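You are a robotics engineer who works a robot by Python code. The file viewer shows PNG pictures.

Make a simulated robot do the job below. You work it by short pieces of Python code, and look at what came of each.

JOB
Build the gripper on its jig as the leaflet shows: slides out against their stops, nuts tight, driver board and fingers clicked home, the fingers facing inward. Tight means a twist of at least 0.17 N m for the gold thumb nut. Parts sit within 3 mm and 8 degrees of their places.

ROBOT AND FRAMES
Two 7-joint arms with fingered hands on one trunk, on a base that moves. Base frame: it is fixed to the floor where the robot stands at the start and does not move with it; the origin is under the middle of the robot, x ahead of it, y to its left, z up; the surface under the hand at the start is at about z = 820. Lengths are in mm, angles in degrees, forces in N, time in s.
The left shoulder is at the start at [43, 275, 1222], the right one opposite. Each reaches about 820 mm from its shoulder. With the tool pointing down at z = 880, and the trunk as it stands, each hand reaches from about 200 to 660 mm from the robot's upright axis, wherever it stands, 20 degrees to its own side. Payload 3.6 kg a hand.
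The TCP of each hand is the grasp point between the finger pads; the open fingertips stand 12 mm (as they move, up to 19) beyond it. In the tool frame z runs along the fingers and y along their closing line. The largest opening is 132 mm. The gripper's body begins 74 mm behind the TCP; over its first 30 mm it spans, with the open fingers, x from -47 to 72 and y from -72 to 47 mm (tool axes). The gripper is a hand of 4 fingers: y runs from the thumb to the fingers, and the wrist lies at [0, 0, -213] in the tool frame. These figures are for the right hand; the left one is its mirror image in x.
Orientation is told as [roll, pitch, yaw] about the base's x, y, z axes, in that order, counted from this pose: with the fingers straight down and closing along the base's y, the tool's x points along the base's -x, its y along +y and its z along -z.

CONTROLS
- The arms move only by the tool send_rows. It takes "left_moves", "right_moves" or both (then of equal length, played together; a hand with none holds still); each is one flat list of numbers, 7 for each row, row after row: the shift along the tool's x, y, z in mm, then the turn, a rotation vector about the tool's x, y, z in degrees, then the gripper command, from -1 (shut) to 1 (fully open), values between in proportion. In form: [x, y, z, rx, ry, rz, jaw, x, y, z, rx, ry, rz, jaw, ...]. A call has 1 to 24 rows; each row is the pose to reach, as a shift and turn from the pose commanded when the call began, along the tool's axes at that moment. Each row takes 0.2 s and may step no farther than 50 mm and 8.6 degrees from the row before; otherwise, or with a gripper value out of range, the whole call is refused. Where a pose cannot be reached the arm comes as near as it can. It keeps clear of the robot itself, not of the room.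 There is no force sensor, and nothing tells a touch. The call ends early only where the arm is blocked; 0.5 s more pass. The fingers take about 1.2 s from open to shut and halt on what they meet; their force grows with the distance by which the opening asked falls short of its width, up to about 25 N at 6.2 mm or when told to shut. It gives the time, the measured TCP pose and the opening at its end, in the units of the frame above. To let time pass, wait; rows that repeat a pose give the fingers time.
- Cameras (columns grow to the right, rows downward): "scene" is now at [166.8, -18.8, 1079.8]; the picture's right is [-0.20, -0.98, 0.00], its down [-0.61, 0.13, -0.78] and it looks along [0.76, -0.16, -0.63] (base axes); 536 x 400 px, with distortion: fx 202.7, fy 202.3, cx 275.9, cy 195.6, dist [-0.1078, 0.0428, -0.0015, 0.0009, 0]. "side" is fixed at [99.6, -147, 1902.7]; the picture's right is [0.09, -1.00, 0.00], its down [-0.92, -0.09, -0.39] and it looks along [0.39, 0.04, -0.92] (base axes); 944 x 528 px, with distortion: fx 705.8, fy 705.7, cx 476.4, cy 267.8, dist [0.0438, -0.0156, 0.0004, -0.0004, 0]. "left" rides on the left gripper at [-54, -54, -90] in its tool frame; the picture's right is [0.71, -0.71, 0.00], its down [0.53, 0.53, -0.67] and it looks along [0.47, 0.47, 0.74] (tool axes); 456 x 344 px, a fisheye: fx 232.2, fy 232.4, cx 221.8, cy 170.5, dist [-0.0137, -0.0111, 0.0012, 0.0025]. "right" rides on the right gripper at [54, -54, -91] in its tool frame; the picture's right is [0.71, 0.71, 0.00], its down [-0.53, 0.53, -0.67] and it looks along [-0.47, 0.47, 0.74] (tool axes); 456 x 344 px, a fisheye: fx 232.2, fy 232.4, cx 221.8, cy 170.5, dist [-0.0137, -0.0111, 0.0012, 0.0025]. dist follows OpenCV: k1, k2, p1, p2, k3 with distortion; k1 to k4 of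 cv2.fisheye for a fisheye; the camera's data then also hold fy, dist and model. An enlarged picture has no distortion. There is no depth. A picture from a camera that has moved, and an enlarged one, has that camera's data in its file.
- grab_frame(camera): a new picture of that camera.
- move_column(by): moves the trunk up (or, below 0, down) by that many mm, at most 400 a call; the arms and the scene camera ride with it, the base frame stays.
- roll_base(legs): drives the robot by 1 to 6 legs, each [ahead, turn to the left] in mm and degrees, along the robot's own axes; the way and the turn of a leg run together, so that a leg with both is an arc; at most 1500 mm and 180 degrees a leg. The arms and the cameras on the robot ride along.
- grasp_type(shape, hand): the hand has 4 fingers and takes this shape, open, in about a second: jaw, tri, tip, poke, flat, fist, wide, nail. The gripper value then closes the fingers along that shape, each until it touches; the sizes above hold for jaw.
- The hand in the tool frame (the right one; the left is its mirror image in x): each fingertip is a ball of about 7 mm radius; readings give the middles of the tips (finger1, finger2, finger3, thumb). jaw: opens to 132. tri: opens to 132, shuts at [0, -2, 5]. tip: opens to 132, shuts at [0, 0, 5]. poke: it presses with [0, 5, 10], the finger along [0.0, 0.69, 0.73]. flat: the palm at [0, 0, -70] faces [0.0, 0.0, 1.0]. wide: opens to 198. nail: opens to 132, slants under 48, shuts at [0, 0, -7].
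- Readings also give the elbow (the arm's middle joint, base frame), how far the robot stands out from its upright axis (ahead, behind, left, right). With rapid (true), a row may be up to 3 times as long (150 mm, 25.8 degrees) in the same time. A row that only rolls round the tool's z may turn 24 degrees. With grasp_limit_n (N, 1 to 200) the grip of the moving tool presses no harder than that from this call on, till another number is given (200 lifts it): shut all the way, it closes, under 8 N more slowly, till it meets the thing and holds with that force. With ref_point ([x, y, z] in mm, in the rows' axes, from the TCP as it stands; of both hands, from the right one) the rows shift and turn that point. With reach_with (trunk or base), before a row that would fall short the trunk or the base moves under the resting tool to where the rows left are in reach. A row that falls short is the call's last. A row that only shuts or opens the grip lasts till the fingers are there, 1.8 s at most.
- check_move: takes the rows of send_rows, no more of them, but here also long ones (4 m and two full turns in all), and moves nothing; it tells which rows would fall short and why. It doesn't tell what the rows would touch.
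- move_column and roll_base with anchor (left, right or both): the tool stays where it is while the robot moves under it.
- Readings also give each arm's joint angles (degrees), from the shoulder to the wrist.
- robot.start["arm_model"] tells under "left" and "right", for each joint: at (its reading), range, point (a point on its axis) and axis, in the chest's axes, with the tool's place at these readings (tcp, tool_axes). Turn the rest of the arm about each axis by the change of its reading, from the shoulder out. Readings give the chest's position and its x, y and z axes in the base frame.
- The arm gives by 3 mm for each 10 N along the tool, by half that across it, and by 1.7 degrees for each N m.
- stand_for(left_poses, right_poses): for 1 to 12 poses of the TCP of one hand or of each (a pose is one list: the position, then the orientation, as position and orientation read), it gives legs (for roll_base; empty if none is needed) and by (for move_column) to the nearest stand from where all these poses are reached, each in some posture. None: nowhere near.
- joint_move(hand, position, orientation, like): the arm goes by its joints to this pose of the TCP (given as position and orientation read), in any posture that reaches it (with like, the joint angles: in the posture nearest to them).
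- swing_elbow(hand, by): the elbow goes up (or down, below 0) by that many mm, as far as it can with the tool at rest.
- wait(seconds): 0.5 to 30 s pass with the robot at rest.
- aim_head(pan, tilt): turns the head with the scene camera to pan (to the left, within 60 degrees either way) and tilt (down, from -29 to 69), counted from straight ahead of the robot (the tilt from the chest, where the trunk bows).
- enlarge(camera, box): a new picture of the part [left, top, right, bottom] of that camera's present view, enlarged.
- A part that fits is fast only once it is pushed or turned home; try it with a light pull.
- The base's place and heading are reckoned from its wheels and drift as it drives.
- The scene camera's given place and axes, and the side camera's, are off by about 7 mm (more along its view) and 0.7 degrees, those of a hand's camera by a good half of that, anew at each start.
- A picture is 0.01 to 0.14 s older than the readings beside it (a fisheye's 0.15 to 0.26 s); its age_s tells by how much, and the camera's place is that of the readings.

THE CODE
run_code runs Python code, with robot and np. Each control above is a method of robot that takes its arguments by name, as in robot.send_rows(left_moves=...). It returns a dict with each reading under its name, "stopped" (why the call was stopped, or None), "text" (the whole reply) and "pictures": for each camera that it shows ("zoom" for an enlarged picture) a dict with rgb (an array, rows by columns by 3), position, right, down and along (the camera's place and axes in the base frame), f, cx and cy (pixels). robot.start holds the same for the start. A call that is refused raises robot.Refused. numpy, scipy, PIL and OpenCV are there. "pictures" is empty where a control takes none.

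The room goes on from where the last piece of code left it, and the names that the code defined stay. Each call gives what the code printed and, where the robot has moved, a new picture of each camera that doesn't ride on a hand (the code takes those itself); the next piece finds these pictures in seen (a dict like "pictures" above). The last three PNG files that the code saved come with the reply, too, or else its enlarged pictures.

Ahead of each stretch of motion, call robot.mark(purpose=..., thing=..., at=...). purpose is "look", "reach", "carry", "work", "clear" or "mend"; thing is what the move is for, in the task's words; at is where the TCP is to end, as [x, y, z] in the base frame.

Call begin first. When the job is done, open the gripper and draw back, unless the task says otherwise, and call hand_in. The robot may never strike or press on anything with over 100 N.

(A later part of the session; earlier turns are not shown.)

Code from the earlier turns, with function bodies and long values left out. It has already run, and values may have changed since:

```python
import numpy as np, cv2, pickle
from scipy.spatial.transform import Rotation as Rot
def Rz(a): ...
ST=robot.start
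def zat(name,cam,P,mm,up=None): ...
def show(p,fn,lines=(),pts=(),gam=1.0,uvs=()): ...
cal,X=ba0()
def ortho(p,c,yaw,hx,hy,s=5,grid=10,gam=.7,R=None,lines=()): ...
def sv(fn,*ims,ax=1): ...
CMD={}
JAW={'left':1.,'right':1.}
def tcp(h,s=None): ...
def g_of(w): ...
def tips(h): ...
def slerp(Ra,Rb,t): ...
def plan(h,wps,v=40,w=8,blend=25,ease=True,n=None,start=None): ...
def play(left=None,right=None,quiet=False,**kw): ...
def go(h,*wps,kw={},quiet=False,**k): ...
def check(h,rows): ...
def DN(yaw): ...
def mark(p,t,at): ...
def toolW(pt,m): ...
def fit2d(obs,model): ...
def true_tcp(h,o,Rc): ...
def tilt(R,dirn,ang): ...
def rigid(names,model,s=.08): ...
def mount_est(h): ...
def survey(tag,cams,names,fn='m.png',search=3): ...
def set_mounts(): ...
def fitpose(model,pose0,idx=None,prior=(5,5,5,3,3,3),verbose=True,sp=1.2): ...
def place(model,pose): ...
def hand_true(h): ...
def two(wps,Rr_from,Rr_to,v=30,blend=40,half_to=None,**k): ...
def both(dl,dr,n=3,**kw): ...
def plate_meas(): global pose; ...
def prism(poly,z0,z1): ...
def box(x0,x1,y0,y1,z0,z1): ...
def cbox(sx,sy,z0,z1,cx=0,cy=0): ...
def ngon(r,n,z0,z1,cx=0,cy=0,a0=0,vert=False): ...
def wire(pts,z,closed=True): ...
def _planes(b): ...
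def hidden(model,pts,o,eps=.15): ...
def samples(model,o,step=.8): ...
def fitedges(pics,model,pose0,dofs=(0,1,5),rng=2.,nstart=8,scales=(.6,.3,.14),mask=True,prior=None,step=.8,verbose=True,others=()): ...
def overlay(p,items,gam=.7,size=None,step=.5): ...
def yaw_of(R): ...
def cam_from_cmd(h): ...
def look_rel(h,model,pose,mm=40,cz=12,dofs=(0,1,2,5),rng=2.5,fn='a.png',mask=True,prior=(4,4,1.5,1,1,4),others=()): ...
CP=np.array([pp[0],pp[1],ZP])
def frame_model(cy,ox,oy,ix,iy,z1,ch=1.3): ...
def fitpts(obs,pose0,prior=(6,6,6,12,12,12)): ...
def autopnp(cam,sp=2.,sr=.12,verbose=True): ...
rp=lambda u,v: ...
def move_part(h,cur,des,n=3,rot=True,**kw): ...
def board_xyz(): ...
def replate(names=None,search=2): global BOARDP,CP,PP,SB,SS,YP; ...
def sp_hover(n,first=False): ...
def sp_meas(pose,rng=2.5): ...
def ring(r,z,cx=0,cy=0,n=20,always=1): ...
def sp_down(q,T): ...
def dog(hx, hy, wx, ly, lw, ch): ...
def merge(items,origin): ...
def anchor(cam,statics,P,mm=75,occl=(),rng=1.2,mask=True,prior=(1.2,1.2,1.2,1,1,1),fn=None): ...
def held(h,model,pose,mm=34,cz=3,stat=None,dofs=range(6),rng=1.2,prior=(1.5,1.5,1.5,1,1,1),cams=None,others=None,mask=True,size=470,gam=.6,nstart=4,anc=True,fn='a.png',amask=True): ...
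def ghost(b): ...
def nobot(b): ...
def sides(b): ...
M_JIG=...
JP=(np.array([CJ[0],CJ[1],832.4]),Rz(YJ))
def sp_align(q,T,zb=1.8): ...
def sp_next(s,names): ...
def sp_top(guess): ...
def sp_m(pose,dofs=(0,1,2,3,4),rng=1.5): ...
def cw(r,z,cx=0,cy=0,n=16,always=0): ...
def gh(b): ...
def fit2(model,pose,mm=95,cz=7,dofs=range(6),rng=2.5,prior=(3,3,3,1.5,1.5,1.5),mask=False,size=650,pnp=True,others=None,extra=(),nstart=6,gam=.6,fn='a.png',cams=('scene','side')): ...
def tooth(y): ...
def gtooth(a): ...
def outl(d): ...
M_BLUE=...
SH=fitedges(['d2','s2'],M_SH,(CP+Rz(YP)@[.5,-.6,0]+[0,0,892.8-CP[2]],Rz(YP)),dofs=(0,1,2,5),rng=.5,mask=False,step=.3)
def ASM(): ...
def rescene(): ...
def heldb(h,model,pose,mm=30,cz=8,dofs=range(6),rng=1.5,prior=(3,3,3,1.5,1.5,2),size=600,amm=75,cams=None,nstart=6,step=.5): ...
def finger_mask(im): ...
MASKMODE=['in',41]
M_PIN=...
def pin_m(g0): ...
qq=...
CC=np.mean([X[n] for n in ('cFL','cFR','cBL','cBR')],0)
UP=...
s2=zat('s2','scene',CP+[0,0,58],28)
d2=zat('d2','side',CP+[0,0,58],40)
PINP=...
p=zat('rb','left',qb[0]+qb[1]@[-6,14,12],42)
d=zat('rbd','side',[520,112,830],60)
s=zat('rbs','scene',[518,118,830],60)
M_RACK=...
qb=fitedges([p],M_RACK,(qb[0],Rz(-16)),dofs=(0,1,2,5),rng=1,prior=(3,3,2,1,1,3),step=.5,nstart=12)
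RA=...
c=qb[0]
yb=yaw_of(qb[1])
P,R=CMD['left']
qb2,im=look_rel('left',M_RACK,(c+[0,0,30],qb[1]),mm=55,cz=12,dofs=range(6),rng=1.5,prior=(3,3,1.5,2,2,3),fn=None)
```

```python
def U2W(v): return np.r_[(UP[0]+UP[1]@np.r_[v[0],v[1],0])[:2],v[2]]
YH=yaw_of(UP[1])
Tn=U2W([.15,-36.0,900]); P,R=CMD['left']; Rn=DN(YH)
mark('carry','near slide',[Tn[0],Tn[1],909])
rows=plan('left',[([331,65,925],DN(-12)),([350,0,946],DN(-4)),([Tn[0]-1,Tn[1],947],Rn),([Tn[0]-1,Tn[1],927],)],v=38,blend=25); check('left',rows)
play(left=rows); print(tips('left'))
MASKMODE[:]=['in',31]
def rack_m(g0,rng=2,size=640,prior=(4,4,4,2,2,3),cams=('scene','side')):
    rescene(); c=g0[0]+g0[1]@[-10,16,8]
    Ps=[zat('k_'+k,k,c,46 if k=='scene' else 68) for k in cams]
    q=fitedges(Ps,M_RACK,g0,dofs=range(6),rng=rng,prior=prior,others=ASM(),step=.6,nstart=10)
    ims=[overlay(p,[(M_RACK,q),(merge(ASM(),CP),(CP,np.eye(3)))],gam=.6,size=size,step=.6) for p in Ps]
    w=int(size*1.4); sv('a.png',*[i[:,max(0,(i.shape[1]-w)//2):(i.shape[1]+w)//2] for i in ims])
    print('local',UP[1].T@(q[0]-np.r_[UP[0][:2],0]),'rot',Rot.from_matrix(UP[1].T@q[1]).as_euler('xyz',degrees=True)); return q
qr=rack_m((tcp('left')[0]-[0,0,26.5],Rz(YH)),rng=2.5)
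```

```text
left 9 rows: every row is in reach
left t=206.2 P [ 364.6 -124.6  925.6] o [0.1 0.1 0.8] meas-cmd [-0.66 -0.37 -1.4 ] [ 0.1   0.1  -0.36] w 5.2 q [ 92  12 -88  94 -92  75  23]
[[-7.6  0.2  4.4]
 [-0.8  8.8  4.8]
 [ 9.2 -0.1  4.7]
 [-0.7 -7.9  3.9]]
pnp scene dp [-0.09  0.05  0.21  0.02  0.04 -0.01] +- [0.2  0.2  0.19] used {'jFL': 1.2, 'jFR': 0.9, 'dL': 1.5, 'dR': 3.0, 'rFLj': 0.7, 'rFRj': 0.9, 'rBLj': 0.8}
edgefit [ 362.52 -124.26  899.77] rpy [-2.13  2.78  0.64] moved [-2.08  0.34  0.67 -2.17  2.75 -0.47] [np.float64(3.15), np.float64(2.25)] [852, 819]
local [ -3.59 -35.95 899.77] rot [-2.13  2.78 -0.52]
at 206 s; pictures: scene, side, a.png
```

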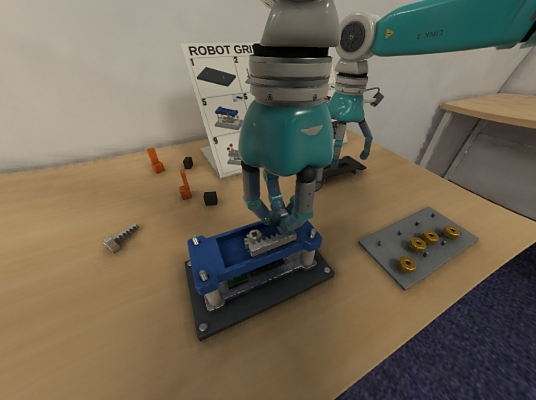

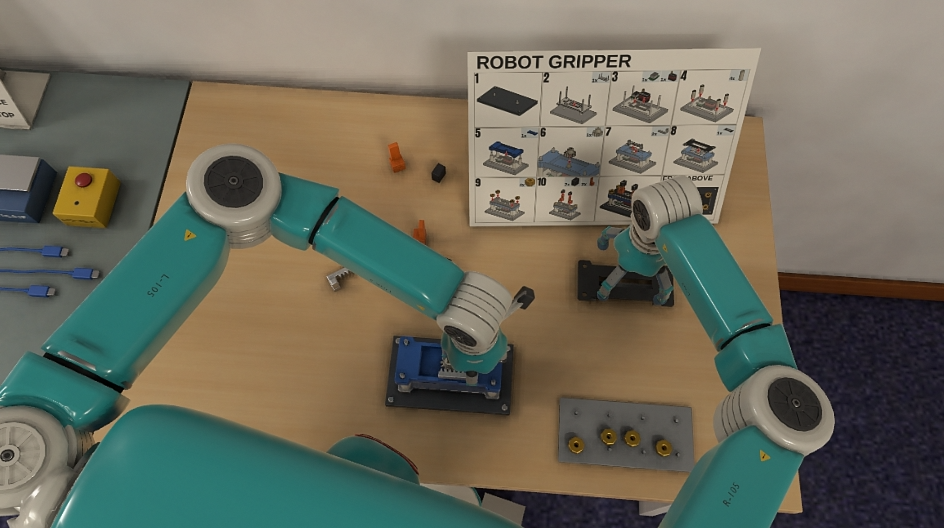

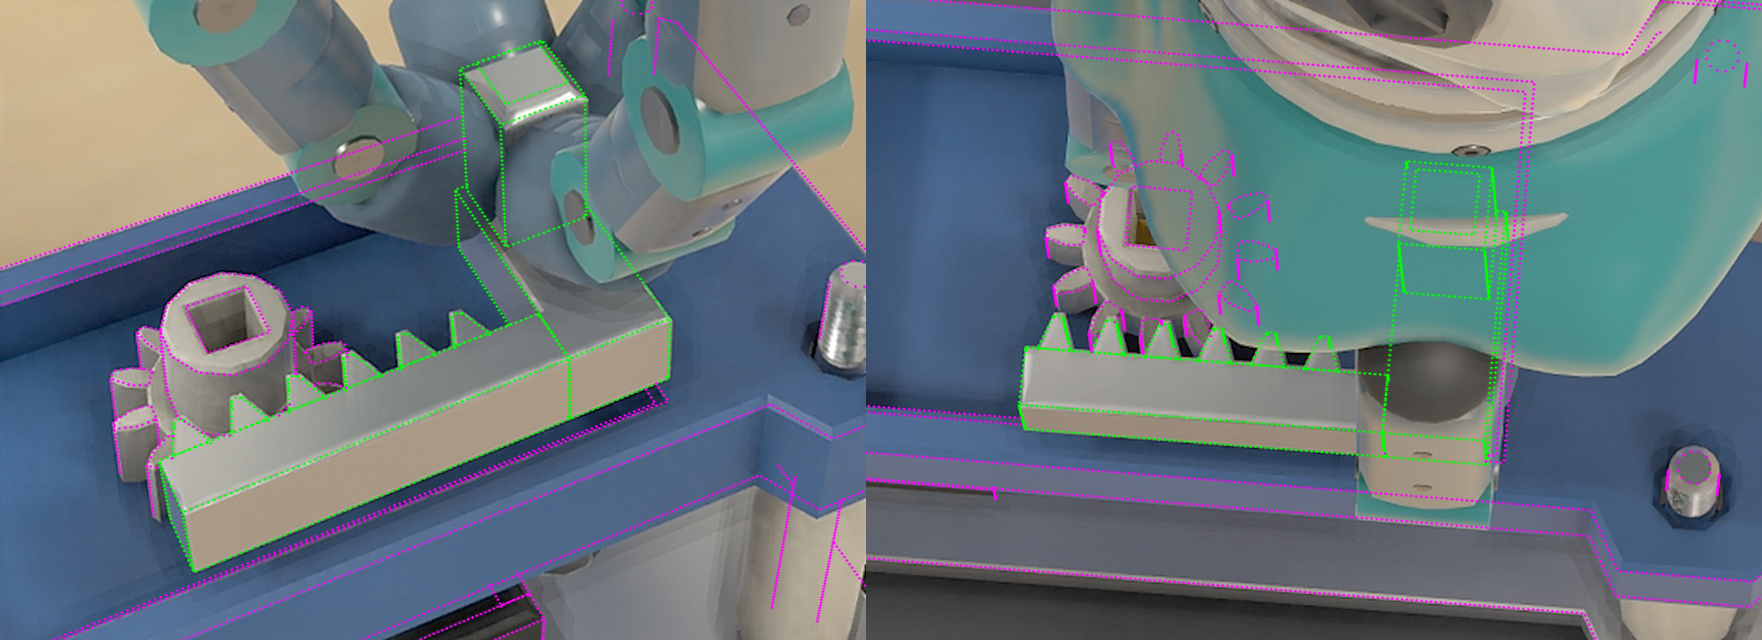

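```python
JIGS=['jFL','jFR','jBL','jBR']
def mv(h,cur,des,n=3,**kw):
    Q=des[1]@cur[1].T; P,R=CMD[h]; Pt=tcp(h)[0]
    return play(**{h:plan(h,[(P+(des[0]+Q@(Pt-cur[0])-Pt),Q@R)],n=n)},**kw)
qr=rack_m(qr,rng=.7)
des=(U2W([.3,-36.0,895.8]),Rz(YH))
mv('left',qr,des)
qr=rack_m(des,rng=1.5)
```

```text
pnp scene dp [-0.13  0.07  0.17 -0.    0.01 -0.01] +- [0.21 0.2  0.19] used {'jFL': 0.3, 'jFR': 0.5, 'rFLj': 0.3, 'rFRj': 0.3, 'rBLj': 0.2}
edgefit [ 362.27 -124.3   900.05] rpy [-2.35  4.12  0.54] moved [-0.26 -0.04  0.28 -0.24  1.33 -0.08] [np.float64(3.41), np.float64(2.43)] [841, 815]
local [ -3.85 -35.99 900.05] rot [-2.35  4.12 -0.61]
left t=207.1 P [ 367.9 -125.3  922.5] o [ 2.2 -4.1  1.7] meas-cmd [ 0.31 -0.08 -0.32] [-0.11  0.03  0.09] w 5.2 q [ 93  10 -90  93 -94  77  26]
pnp scene dp [-0.13  0.15  0.17  0.    0.   -0.  ] +- [0.21 0.2  0.19] used {'jFL': 0.2, 'jFR': 0.2, 'rFLj': 0.4, 'rFRj': 0.2, 'rBLj': 0.3}
edgefit [ 367.79 -124.81  895.96] rpy [-0.01 -2.06  1.86] moved [ 1.38 -0.58  0.16  0.04 -2.06  0.7 ] [np.float64(3.28), np.float64(2.09)] [812, 820]
local [  1.67 -36.61 895.96] rot [-0.01 -2.06  0.7 ]
at 207 s; pictures: scene, side, a.png
```

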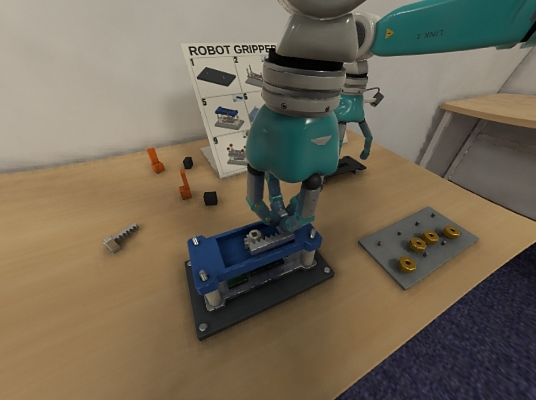

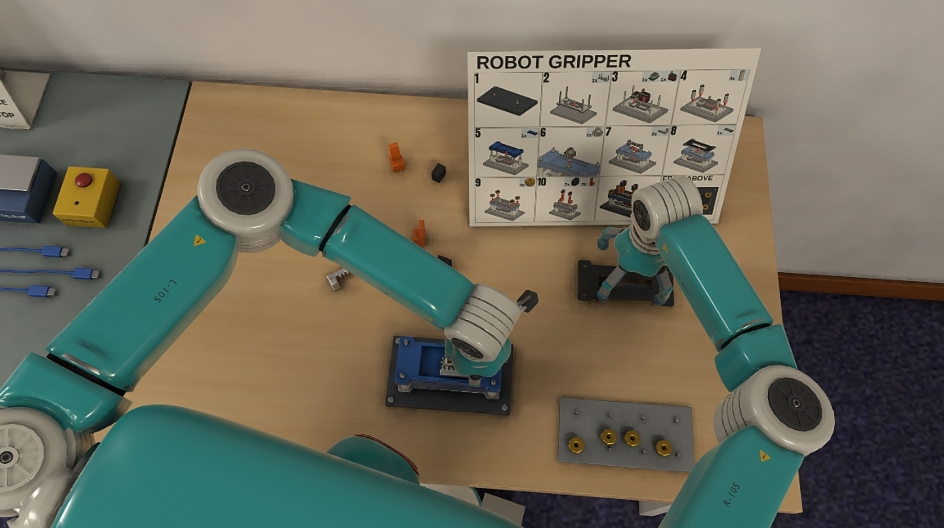

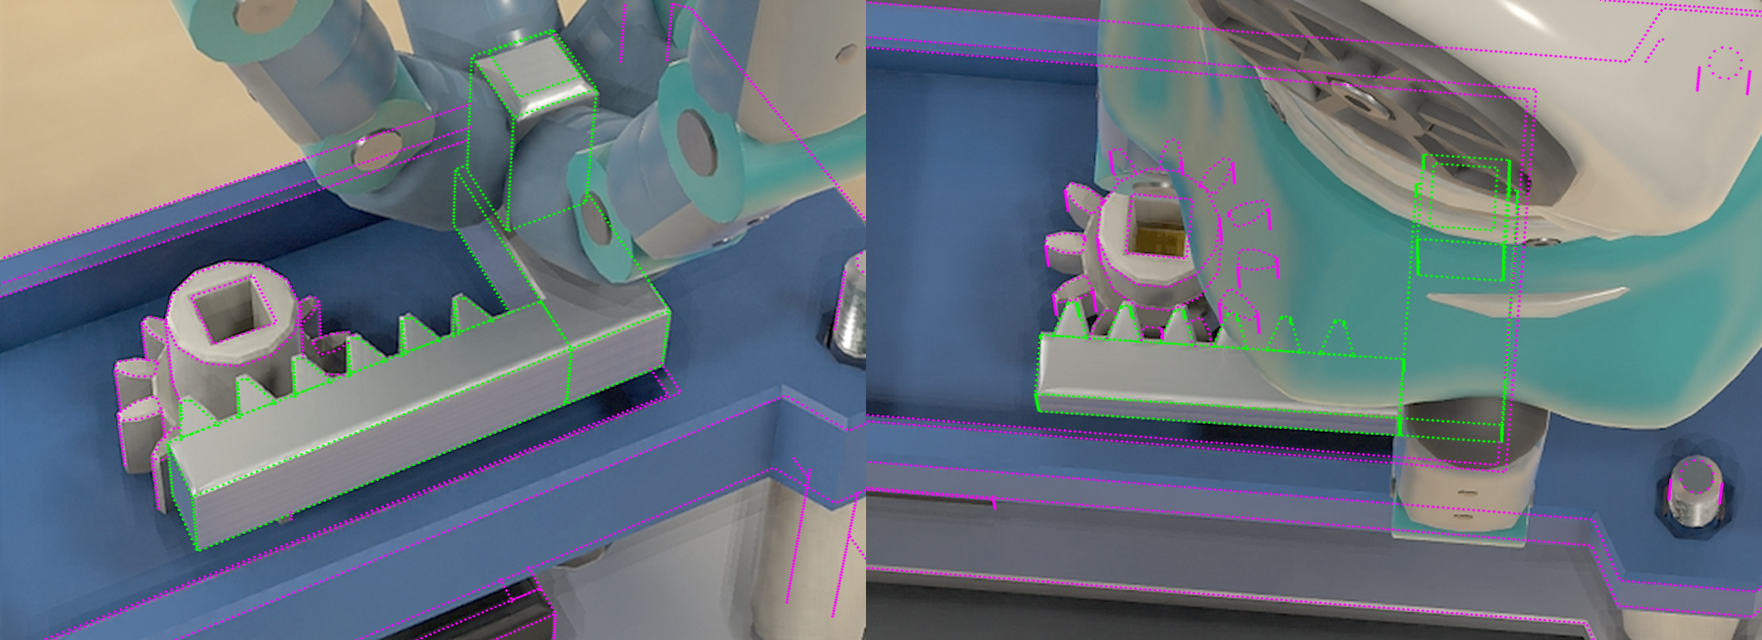

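```python
cur=(qr[0],slerp(Rz(YH),qr[1],.8)); des=(U2W([.45,-36.0,894.4]),Rz(YH))
mv('left',cur,des,n=2)
qr=rack_m(des,rng=1.2,prior=(3,3,3,1.2,1.2,2))
```

```text
left t=207.8 P [ 367.5 -125.5  919.7] o [ 2.1 -2.5  0.9] meas-cmd [ 0.38 -0.88 -1.54] [-0.22 -0.02 -0.15] w 5.2 q [ 92  10 -90  92 -93  76  24]
pnp scene dp [-0.11  0.08  0.14 -0.01 -0.    0.01] +- [0.21 0.2  0.19] used {'jFL': 0.1, 'jFR': 0.2, 'rFLj': 0.2, 'rFRj': 0.3, 'rBLj': 0.2}
edgefit [ 366.69 -123.38  894.43] rpy [-0.36 -0.8   0.73] moved [ 0.12  0.85  0.03 -0.35 -0.81 -0.43] [np.float64(3.21), np.float64(2.15)] [823, 840]
local [  0.59 -35.16 894.43] rot [-0.36 -0.8  -0.43]
at 208 s; pictures: scene, side, a.png
```

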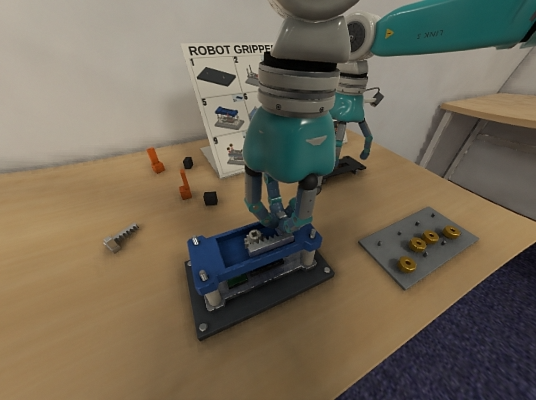

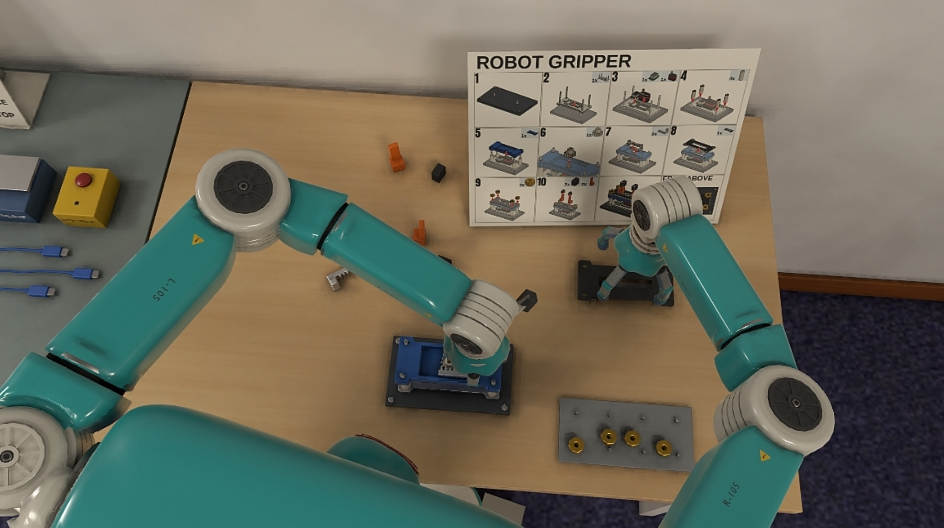

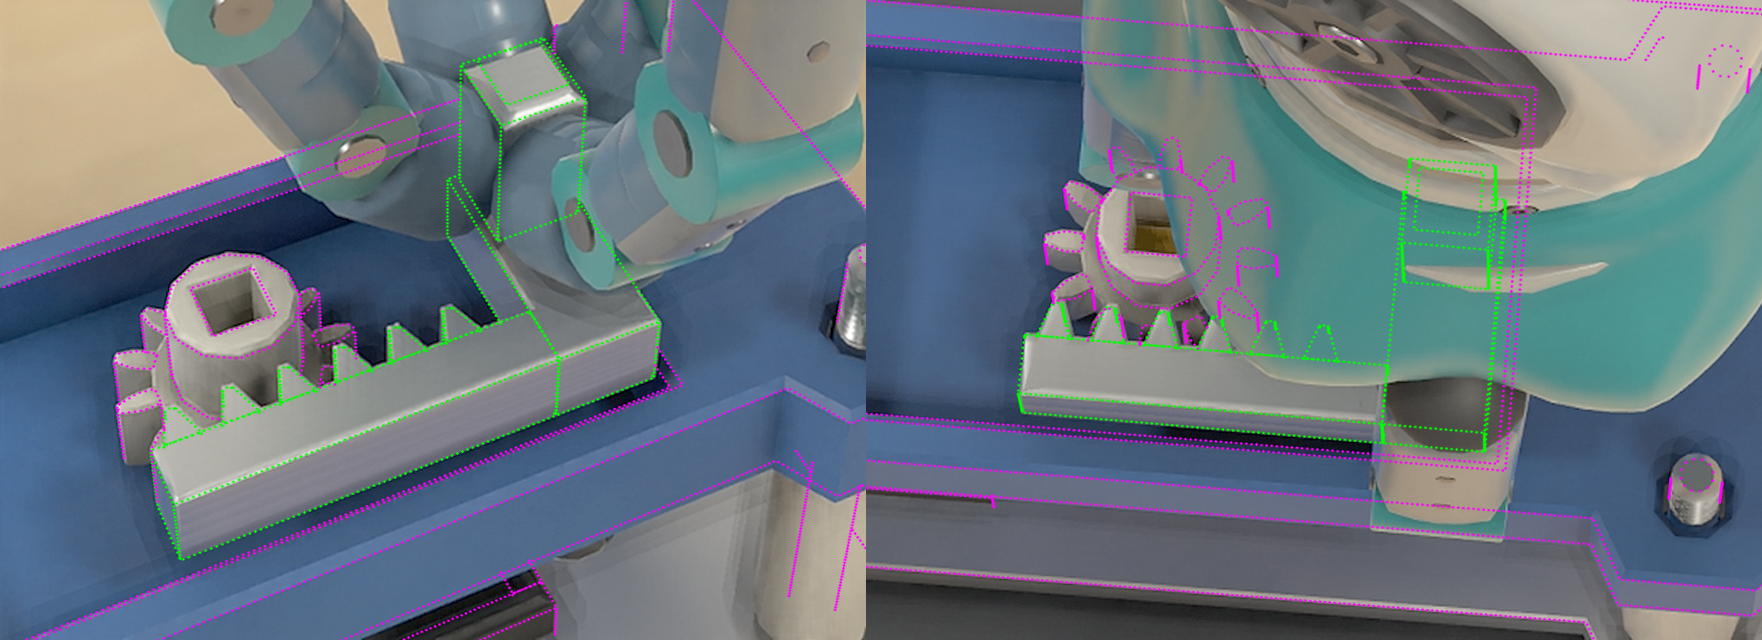

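```python
P,R=CMD['left']; e=UP[1]@[-.4,-1.0,0]; R2=Rz(.3)@R
play(left=[(P+e-[0,0,z],R2,JAW['left']) for z in (.2,.6,2,4)])
qr=rack_m((U2W([.2,-36.2,890.5]),Rz(YH)),rng=1.2,prior=(3,3,3,1.2,1.2,2))
tl=Rot.from_matrix(UP[1].T@qr[1]).magnitude()*57.3
if qr[0][2]<891.8 and tl<2.2:
    P,R=CMD['left']; dz=qr[0][2]-883.8
    play(left=[(P-[0,0,z],R,JAW['left']) for z in (2,4.5,dz-.6,dz)])
    qr=rack_m((U2W([.2,-36.2,883.8]),Rz(YH)),rng=1.2,prior=(3,3,3,1.2,1.2,2))
```

```text
left t=208.9 P [ 367.  -126.7  917.9] o [ 2.2 -2.4  1.2] meas-cmd [ 0.26 -1.07  0.66] [-0.12  0.09 -0.14] w 5.2 q [ 92  10 -90  92 -93  76  24]
pnp scene dp [-0.14  0.1   0.18 -0.    0.   -0.01] +- [0.21 0.2  0.19] used {'jFL': 0.3, 'jFR': 0.3, 'rFLj': 0.3, 'rFRj': 0.1, 'rBLj': 0.3}
edgefit [ 366.5  -124.43  892.  ] rpy [-0.12 -2.1   1.83] moved [ 0.19 -0.    1.5  -0.06 -2.11  0.68] [np.float64(3.07), np.float64(1.97)] [720, 850]
local [  0.39 -36.21 892.  ] rot [-0.12 -2.1   0.68]
at 209 s; pictures: scene, side, a.png
```

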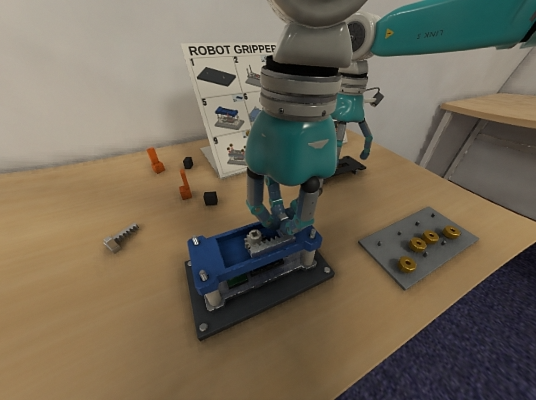

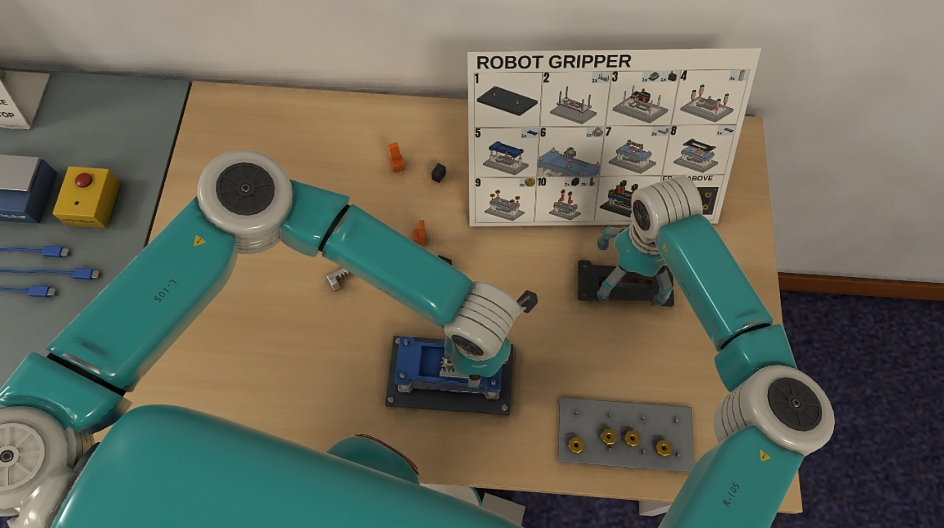

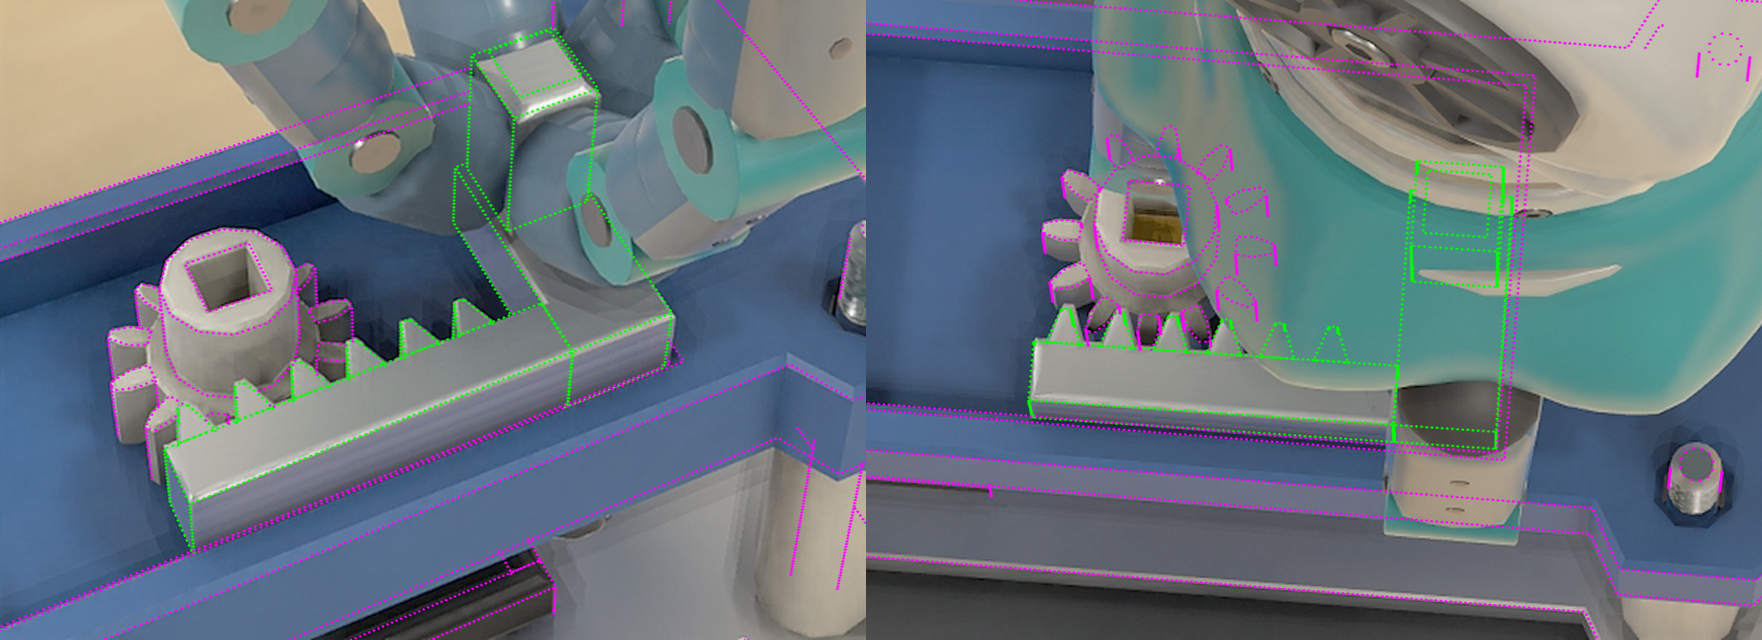

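```python
P,R=CMD['left']
play(left=[(P-[0,0,z],R,JAW['left']) for z in (1.5,3.5)])
qr=rack_m((U2W([.2,-36.2,888.3]),Rz(YH)),rng=1.2,prior=(3,3,3,1.2,1.2,2))
if qr[0][2]<889.6:
    P,R=CMD['left']; dz=qr[0][2]-884.0
    play(left=[(P-[0,0,z]+UP[1]@[0,-y,0],R,JAW['left']) for z,y in ((2,0),(dz-.6,.3),(dz,.8))])
    qr=rack_m((U2W([.2,-36.4,883.8]),Rz(YH)),rng=1.2,prior=(3,3,3,1.2,1.2,2))
```

```text
left t=209.6 P [ 366.9 -126.8  914.1] o [ 2.2 -2.4  1.2] meas-cmd [ 0.16 -1.17  0.36] [-0.12  0.09 -0.14] w 5.3 q [ 92  10 -90  92 -93  76  24]
pnp scene dp [-0.12  0.16  0.17  0.    0.   -0.  ] +- [0.21 0.2  0.19] used {'jFL': 0.2, 'jFR': 0.3, 'rFLj': 0.2, 'rFRj': 0.2, 'rBLj': 0.2}
edgefit [ 366.63 -124.36  888.34] rpy [ 0.29 -3.47  1.35] moved [ 0.31  0.07  0.04  0.36 -3.47  0.21] [np.float64(3.36), np.float64(1.92)] [708, 736]
local [  0.51 -36.13 888.34] rot [ 0.29 -3.47  0.2 ]
left t=210.5 P [ 366.4 -126.1  910.7] o [ 2.2 -2.4  1.3] meas-cmd [-0.36  0.33  1.29] [-0.12  0.09 -0.04] w 5.0 q [ 92   9 -90  91 -93  76  24]
pnp scene dp [ 0.08  0.37  0.01 -0.05  0.03 -0.03] +- [0.2  0.2  0.19] used {'jFL': 0.3, 'jFR': 0.6, 'jBL': 3.0, 'rFLj': 1.2, 'rFRj': 0.6, 'rBLj': 1.2}
edgefit [ 366.75 -125.29  884.89] rpy [-0.45 -4.93  1.54] moved [ 0.42 -0.66  1.09 -0.33 -4.94  0.36] [np.float64(3.8), np.float64(2.01)] [634, 683]
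local [  0.61 -37.07 884.89] rot [-0.45 -4.93  0.38]
at 211 s; pictures: scene, side, a.png
```

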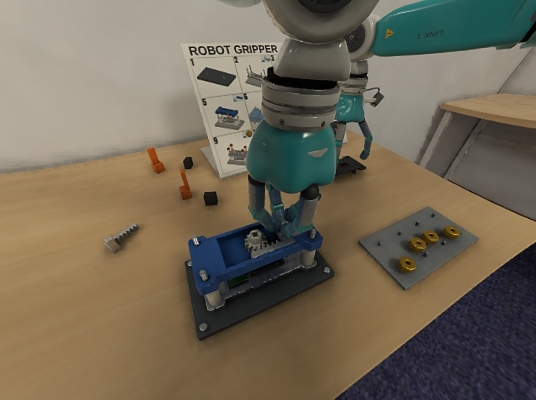

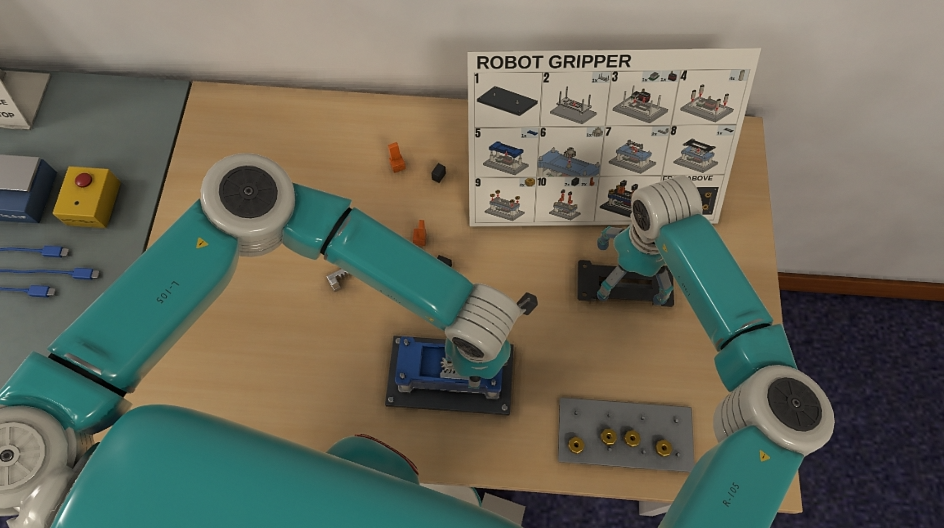

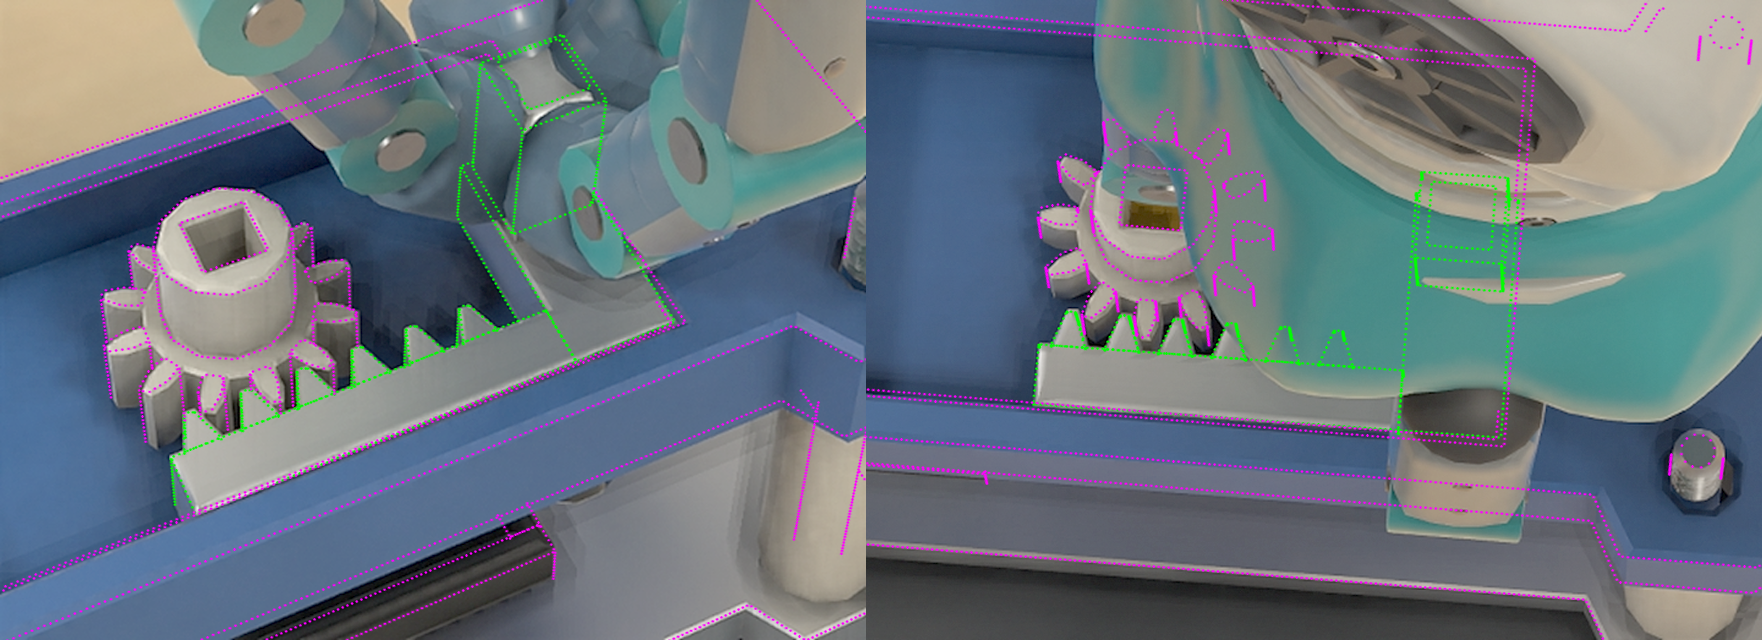

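```python
P,R=CMD['left']; mark('clear','near slide',P+[0,0,40])
play(left=[(P,R,g_of(22))],quiet=True)
ya=yaw_of(RA[1])+180; c=RA[0]
mark('reach','far slide',[c[0],c[1],846])
go('left',(P+[0,0,40],DN(2),g_of(26)),([c[0]-15,c[1]-25,935],DN(ya),g_of(30)),([c[0],c[1],868],),v=45,blend=22)
replate()
d1=zat('d1','side',CP+[0,0,55],110); s1=zat('s1','scene',CP+[0,0,55],90)
UP=fitedges([d1,s1],M_BLUE,UP,dofs=(0,1,2,5),rng=.7,mask=False,others=[(M_PIN,PINP),(M_RACK,qr)]); YH=yaw_of(UP[1])
s2=zat('s2','scene',CP+[0,-10,56],50); d2=zat('d2','side',CP+[0,-10,56],62)
EXTRA=[]
RNP=fitedges([s2,d2],M_RACK,(U2W([.2,-36.4,883.3]),Rz(YH)),dofs=range(6),rng=.8,mask=False,step=.5,prior=(3,3,3,1,1,3),others=ASM()+[(M_PIN,PINP)])
PINP=fitedges([s2,d2],M_PIN,PINP,dofs=(0,1,2,5),rng=.8,mask=False,step=.4,prior=(3,3,3,1,1,3),others=ASM()+[(M_RACK,RNP)])
EXTRA=[(M_PIN,PINP),(M_RACK,RNP)]
def loc(q): return UP[1].T@(q[0]-np.r_[UP[0][:2],0]),Rot.from_matrix(UP[1].T@q[1]).as_euler('xyz',degrees=True)
print('rack',*loc(RNP),'pin',*loc(PINP))
sv('a.png',show(s2,None,gam=.7),show(d2,None,gam=.7))
MASKMODE[0]='all'
qa,im=look_rel('left',M_RACK,(np.r_[c[:2],820.5],RA[1]),mm=52,cz=12,dofs=(0,1,2,5),rng=2,prior=(3,3,1.5,1,1,3),fn='b.png')
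```

```text
left t=214.3 P [491.9 113.9 866.5] o [-0.1  0.2 34.7] meas-cmd [-0.12 -0.34 -1.5 ] [-0.2   0.11  0.16] w 28.6 q [ 78  52 -95 109 -99  65  31]
plate [364.89 -88.2    1.38] was [365.05 -88.17] 1.33 res [0.07 0.4  0.18 0.45 0.15 0.06 0.42 0.08]
edgefit [365.14 -88.82 878.31] rpy [0.   0.   1.39] moved [-0.24 -0.58 -0.43  0.    0.    0.23] [np.float64(3.6), np.float64(3.35)] [1428, 1315]
edgefit [ 366.64 -125.33  882.77] rpy [ 0.38 -2.75  1.31] moved [ 0.42 -0.13 -0.53  0.44 -2.74 -0.07] [np.float64(3.58), np.float64(4.15)] [929, 1000]
edgefit [365.46 -88.93 882.7 ] rpy [ -0.18   0.32 -88.78] moved [-0.1  -0.1  -0.6   0.    0.    0.75] [np.float64(3.77), np.float64(3.93)] [865, 1187]
rack [  0.61 -36.54 882.77] [ 0.38 -2.75 -0.08] pin [  0.31  -0.11 882.7 ] [ -0.18   0.32 -90.17]
edgefit [492.79 115.74 820.67] rpy [   0.      0.   -145.42] moved [0.77 1.5  0.17 0.   0.   0.04] [np.float64(2.42)] [718]
at 214 s; pictures: scene, side, m.png, a.png, b.png
```

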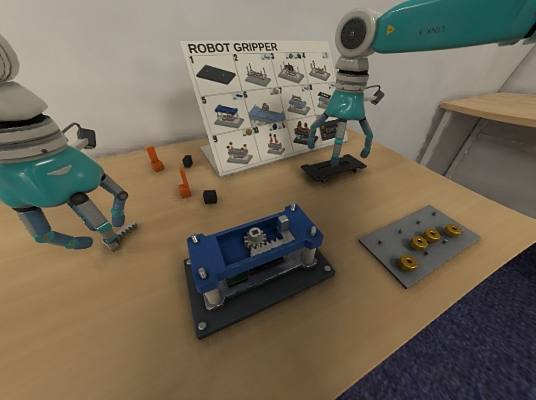

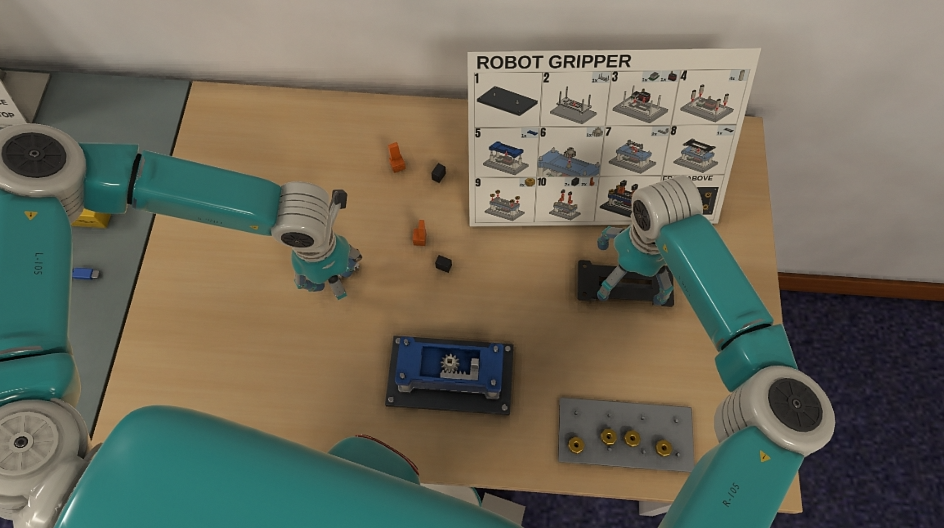

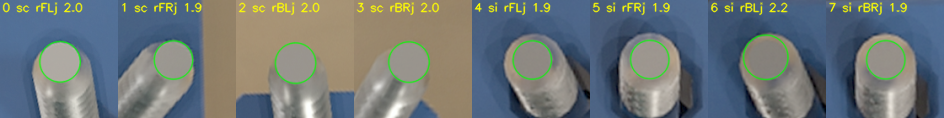

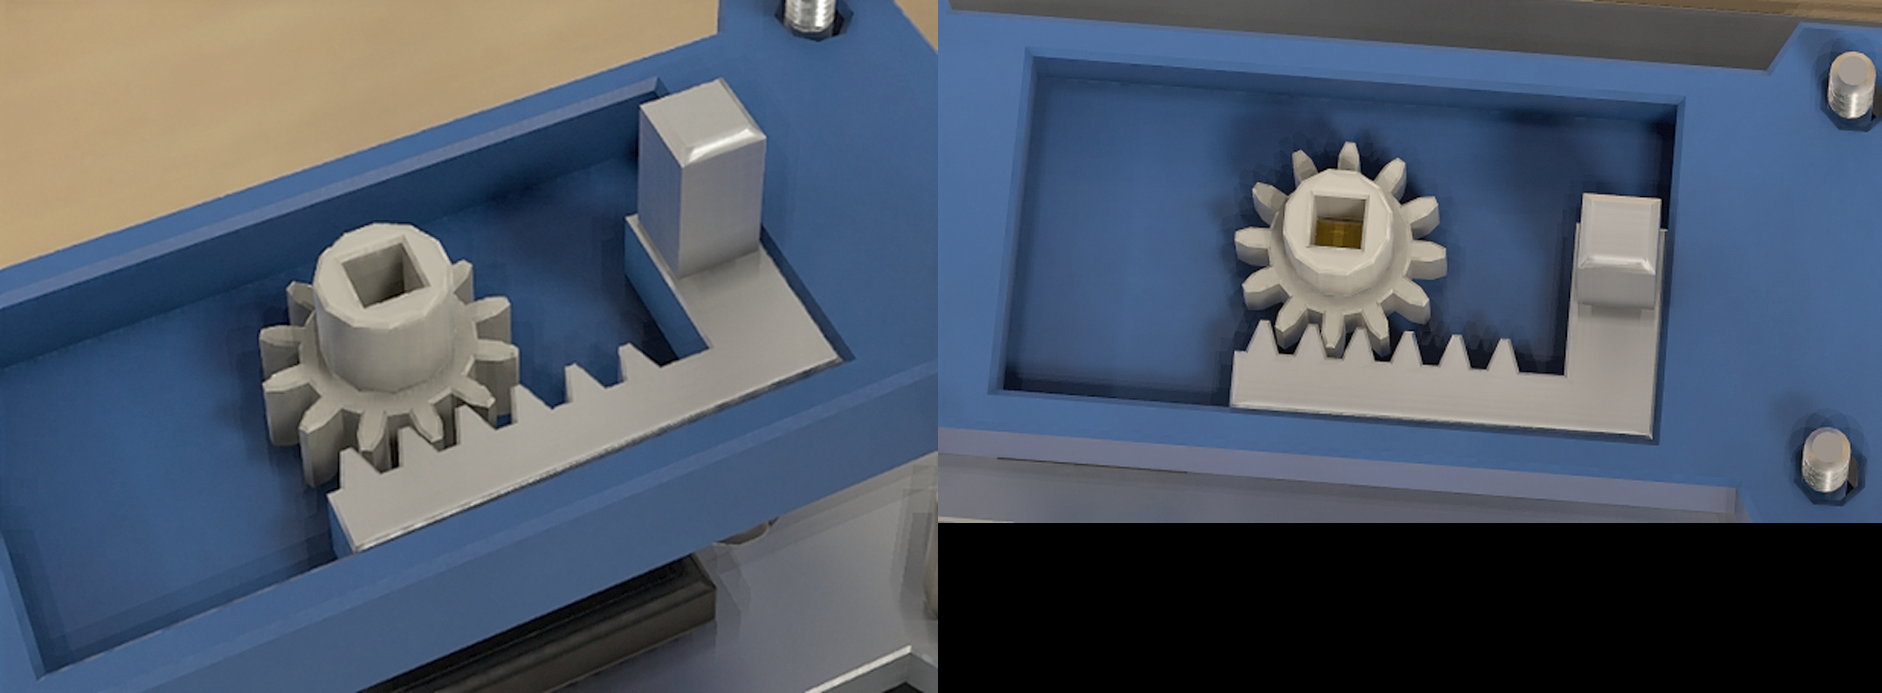

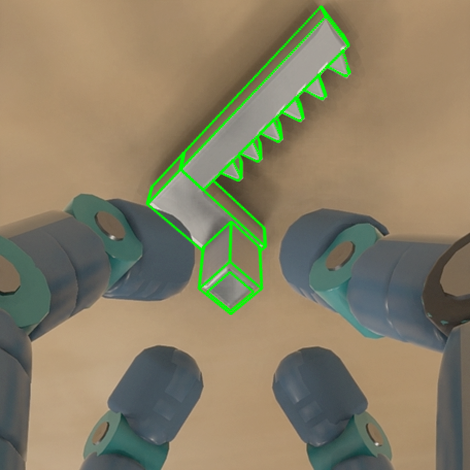

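```python
def mkrack(H,Hp,dx=0): return [box(-22,-15,6,48.7,0,H),box(-22,6,-6,6,0,H),cbox(10,10,H,Hp-1.3,dx),wire([(3.7+dx,3.7),(-3.7+dx,3.7),(-3.7+dx,-3.7),(3.7+dx,-3.7)],Hp)]+[dict(tooth(13.85+6.283*i),z=(0,H)) for i in range(6)]
oth=[(M_JIG,JP),(M_BLUE,UP),(M_PIN,PINP)]
for H,Hp in ((9.6,29.6),(8.6,29.6),(7.8,29.6),(8.6,30.3),(7.8,28.8),(8.6,28.8)):
    print(H,Hp,end=' ')
    fitedges([s2,d2],mkrack(H,Hp),(U2W([.4,-36.4,883.0]),Rz(YH)),dofs=range(6),rng=.6,mask=False,step=.5,prior=(3,3,3,1,1,3),others=oth,nstart=4)
    fitedges(['rbd','rbs'],mkrack(H,Hp),(RA[0]+[0,0,.5],RA[1]),dofs=range(6),rng=.6,step=.5,prior=(3,3,3,1,1,3),nstart=4)
```

```text
9.6 29.6 edgefit [ 366.58 -125.4   882.57] rpy [ 0.23 -2.45  1.13] moved [ 0.15 -0.2  -0.43  0.28 -2.44 -0.26] [np.float64(3.64), np.float64(4.04)] [899, 954]
edgefit [492.09 114.21 819.06] rpy [   0.43    0.25 -145.47] moved [ 0.07 -0.03 -0.68 -0.22 -0.45 -0.01] [np.float64(3.05), np.float64(2.18)] [1680, 1511]
8.6 29.6 edgefit [ 366.18 -125.36  883.44] rpy [ 0.43 -0.75  1.18] moved [-0.25 -0.16  0.44  0.45 -0.74 -0.21] [np.float64(3.38), np.float64(3.92)] [893, 950]
edgefit [491.96 114.14 820.32] rpy [   0.47   -0.11 -145.47] moved [-0.06 -0.1   0.58 -0.44 -0.18 -0.01] [np.float64(3.07), np.float64(2.16)] [1620, 1461]
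7.8 29.6 edgefit [ 366.17 -125.38  884.32] rpy [ 0.39 -0.86  1.17] moved [-0.26 -0.18  1.32  0.41 -0.85 -0.22] [np.float64(3.36), np.float64(3.95)] [887, 945]
edgefit [492.14 114.28 820.66] rpy [   0.44    0.65 -145.54] moved [ 0.13  0.04  0.92  0.01 -0.79 -0.08] [np.float64(3.07), np.float64(2.18)] [1562, 1411]
8.6 30.3 edgefit [ 366.08 -125.32  883.52] rpy [ 0.52 -0.57  1.17] moved [-0.34 -0.12  0.52  0.54 -0.56 -0.21] [np.float64(3.36), np.float64(3.93)] [896, 953]
edgefit [492.03 114.2  820.11] rpy [   0.44    0.33 -145.51] moved [ 0.02 -0.04  0.37 -0.18 -0.52 -0.05] [np.float64(3.07), np.float64(2.17)] [1623, 1463]
7.8 28.8 edgefit [ 366.19 -125.37  884.26] rpy [ 0.41 -0.8   1.2 ] moved [-0.24 -0.17  1.26  0.43 -0.79 -0.19] [np.float64(3.39), np.float64(3.94)] [881, 939]
edgefit [492.17 114.27 820.44] rpy [   0.44    1.22 -145.48] moved [ 0.16  0.04  0.7   0.33 -1.25 -0.02] [np.float64(3.06), np.float64(2.15)] [1556, 1405]
8.6 28.8 edgefit [ 366.09 -125.36  883.49] rpy [ 0.41 -0.56  1.12] moved [-0.34 -0.16  0.49  0.43 -0.55 -0.27] [np.float64(3.51), np.float64(3.88)] [887, 944]
edgefit [492.08 114.23 820.06] rpy [   0.39    0.48 -145.5 ] moved [ 0.06 -0.01  0.32 -0.04 -0.62 -0.04] [np.float64(3.07), np.float64(2.17)] [1614, 1454]
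at 214 s; pictures: none, as the robot has not moved
```

```python
M_RACK=mkrack(8.7,29.3)
RNP=(np.array([366.15,-125.36,883.4]),Rz(1.17)); EXTRA=[(M_PIN,PINP),(M_RACK,RNP)]
qa,im=look_rel('left',M_RACK,qa,mm=52,cz=12,dofs=(0,1,2,5),rng=1,prior=(3,3,1.5,1,1,3),fn=None)
c=qa[0]; ya=yaw_of(qa[1])+180; mark('reach','far slide',c+[0,0,25])
go('left',(c+[0,0,25],DN(ya),g_of(22)),n=3,quiet=True)
play(left=[(*CMD['left'],g_of(1.5))]*2,grasp_limit_n=200); print(tips('left'))
P,R=CMD['left']; Tf=U2W([-.3,36.0,900]); mark('carry','far slide',[Tf[0],Tf[1],909])
play(left=[(P+[0,0,z],R,JAW['left']) for z in (3,9,18,30)],quiet=True); print(ST['left_grip_width'])
qa2,im=look_rel('left',M_RACK,(c+[0,0,30],qa[1]),mm=60,cz=12,dofs=range(6),rng=1.5,prior=(2,2,1.5,2,2,3),fn=None)
sv('a.png',overlay('rel_left',[(M_RACK,qa2)],size=800,step=1))
print(qa2[0]-CMD['left'][0])
```

```text
edgefit [492.47 115.72 820.78] rpy [   0.     0.  -145.8] moved [-0.32 -0.02  0.12  0.    0.   -0.37] [np.float64(2.38)] [710]
left t=216.6 P [492.9 114.5 845.3] o [-0.2  0.3 34.1] meas-cmd [ 0.43 -1.22 -0.48] [-0.33  0.14 -0.1 ] w 7.8 q [  76   51  -96  107 -101   64   30]
[[-8.3  0.9  5.5]
 [-0.2  8.   3.7]
 [ 7.7 -1.   3.7]
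 [-0.1 -7.9  4.3]]
7.9
edgefit [491.67 115.76 851.88] rpy [  -0.22   -2.04 -147.02] moved [-0.8   0.04  1.1  -0.95  1.82 -1.23] [np.float64(2.14)] [550]
[ -0.8    0.04 -23.9 ]
at 218 s; pictures: scene, side, a.png
```

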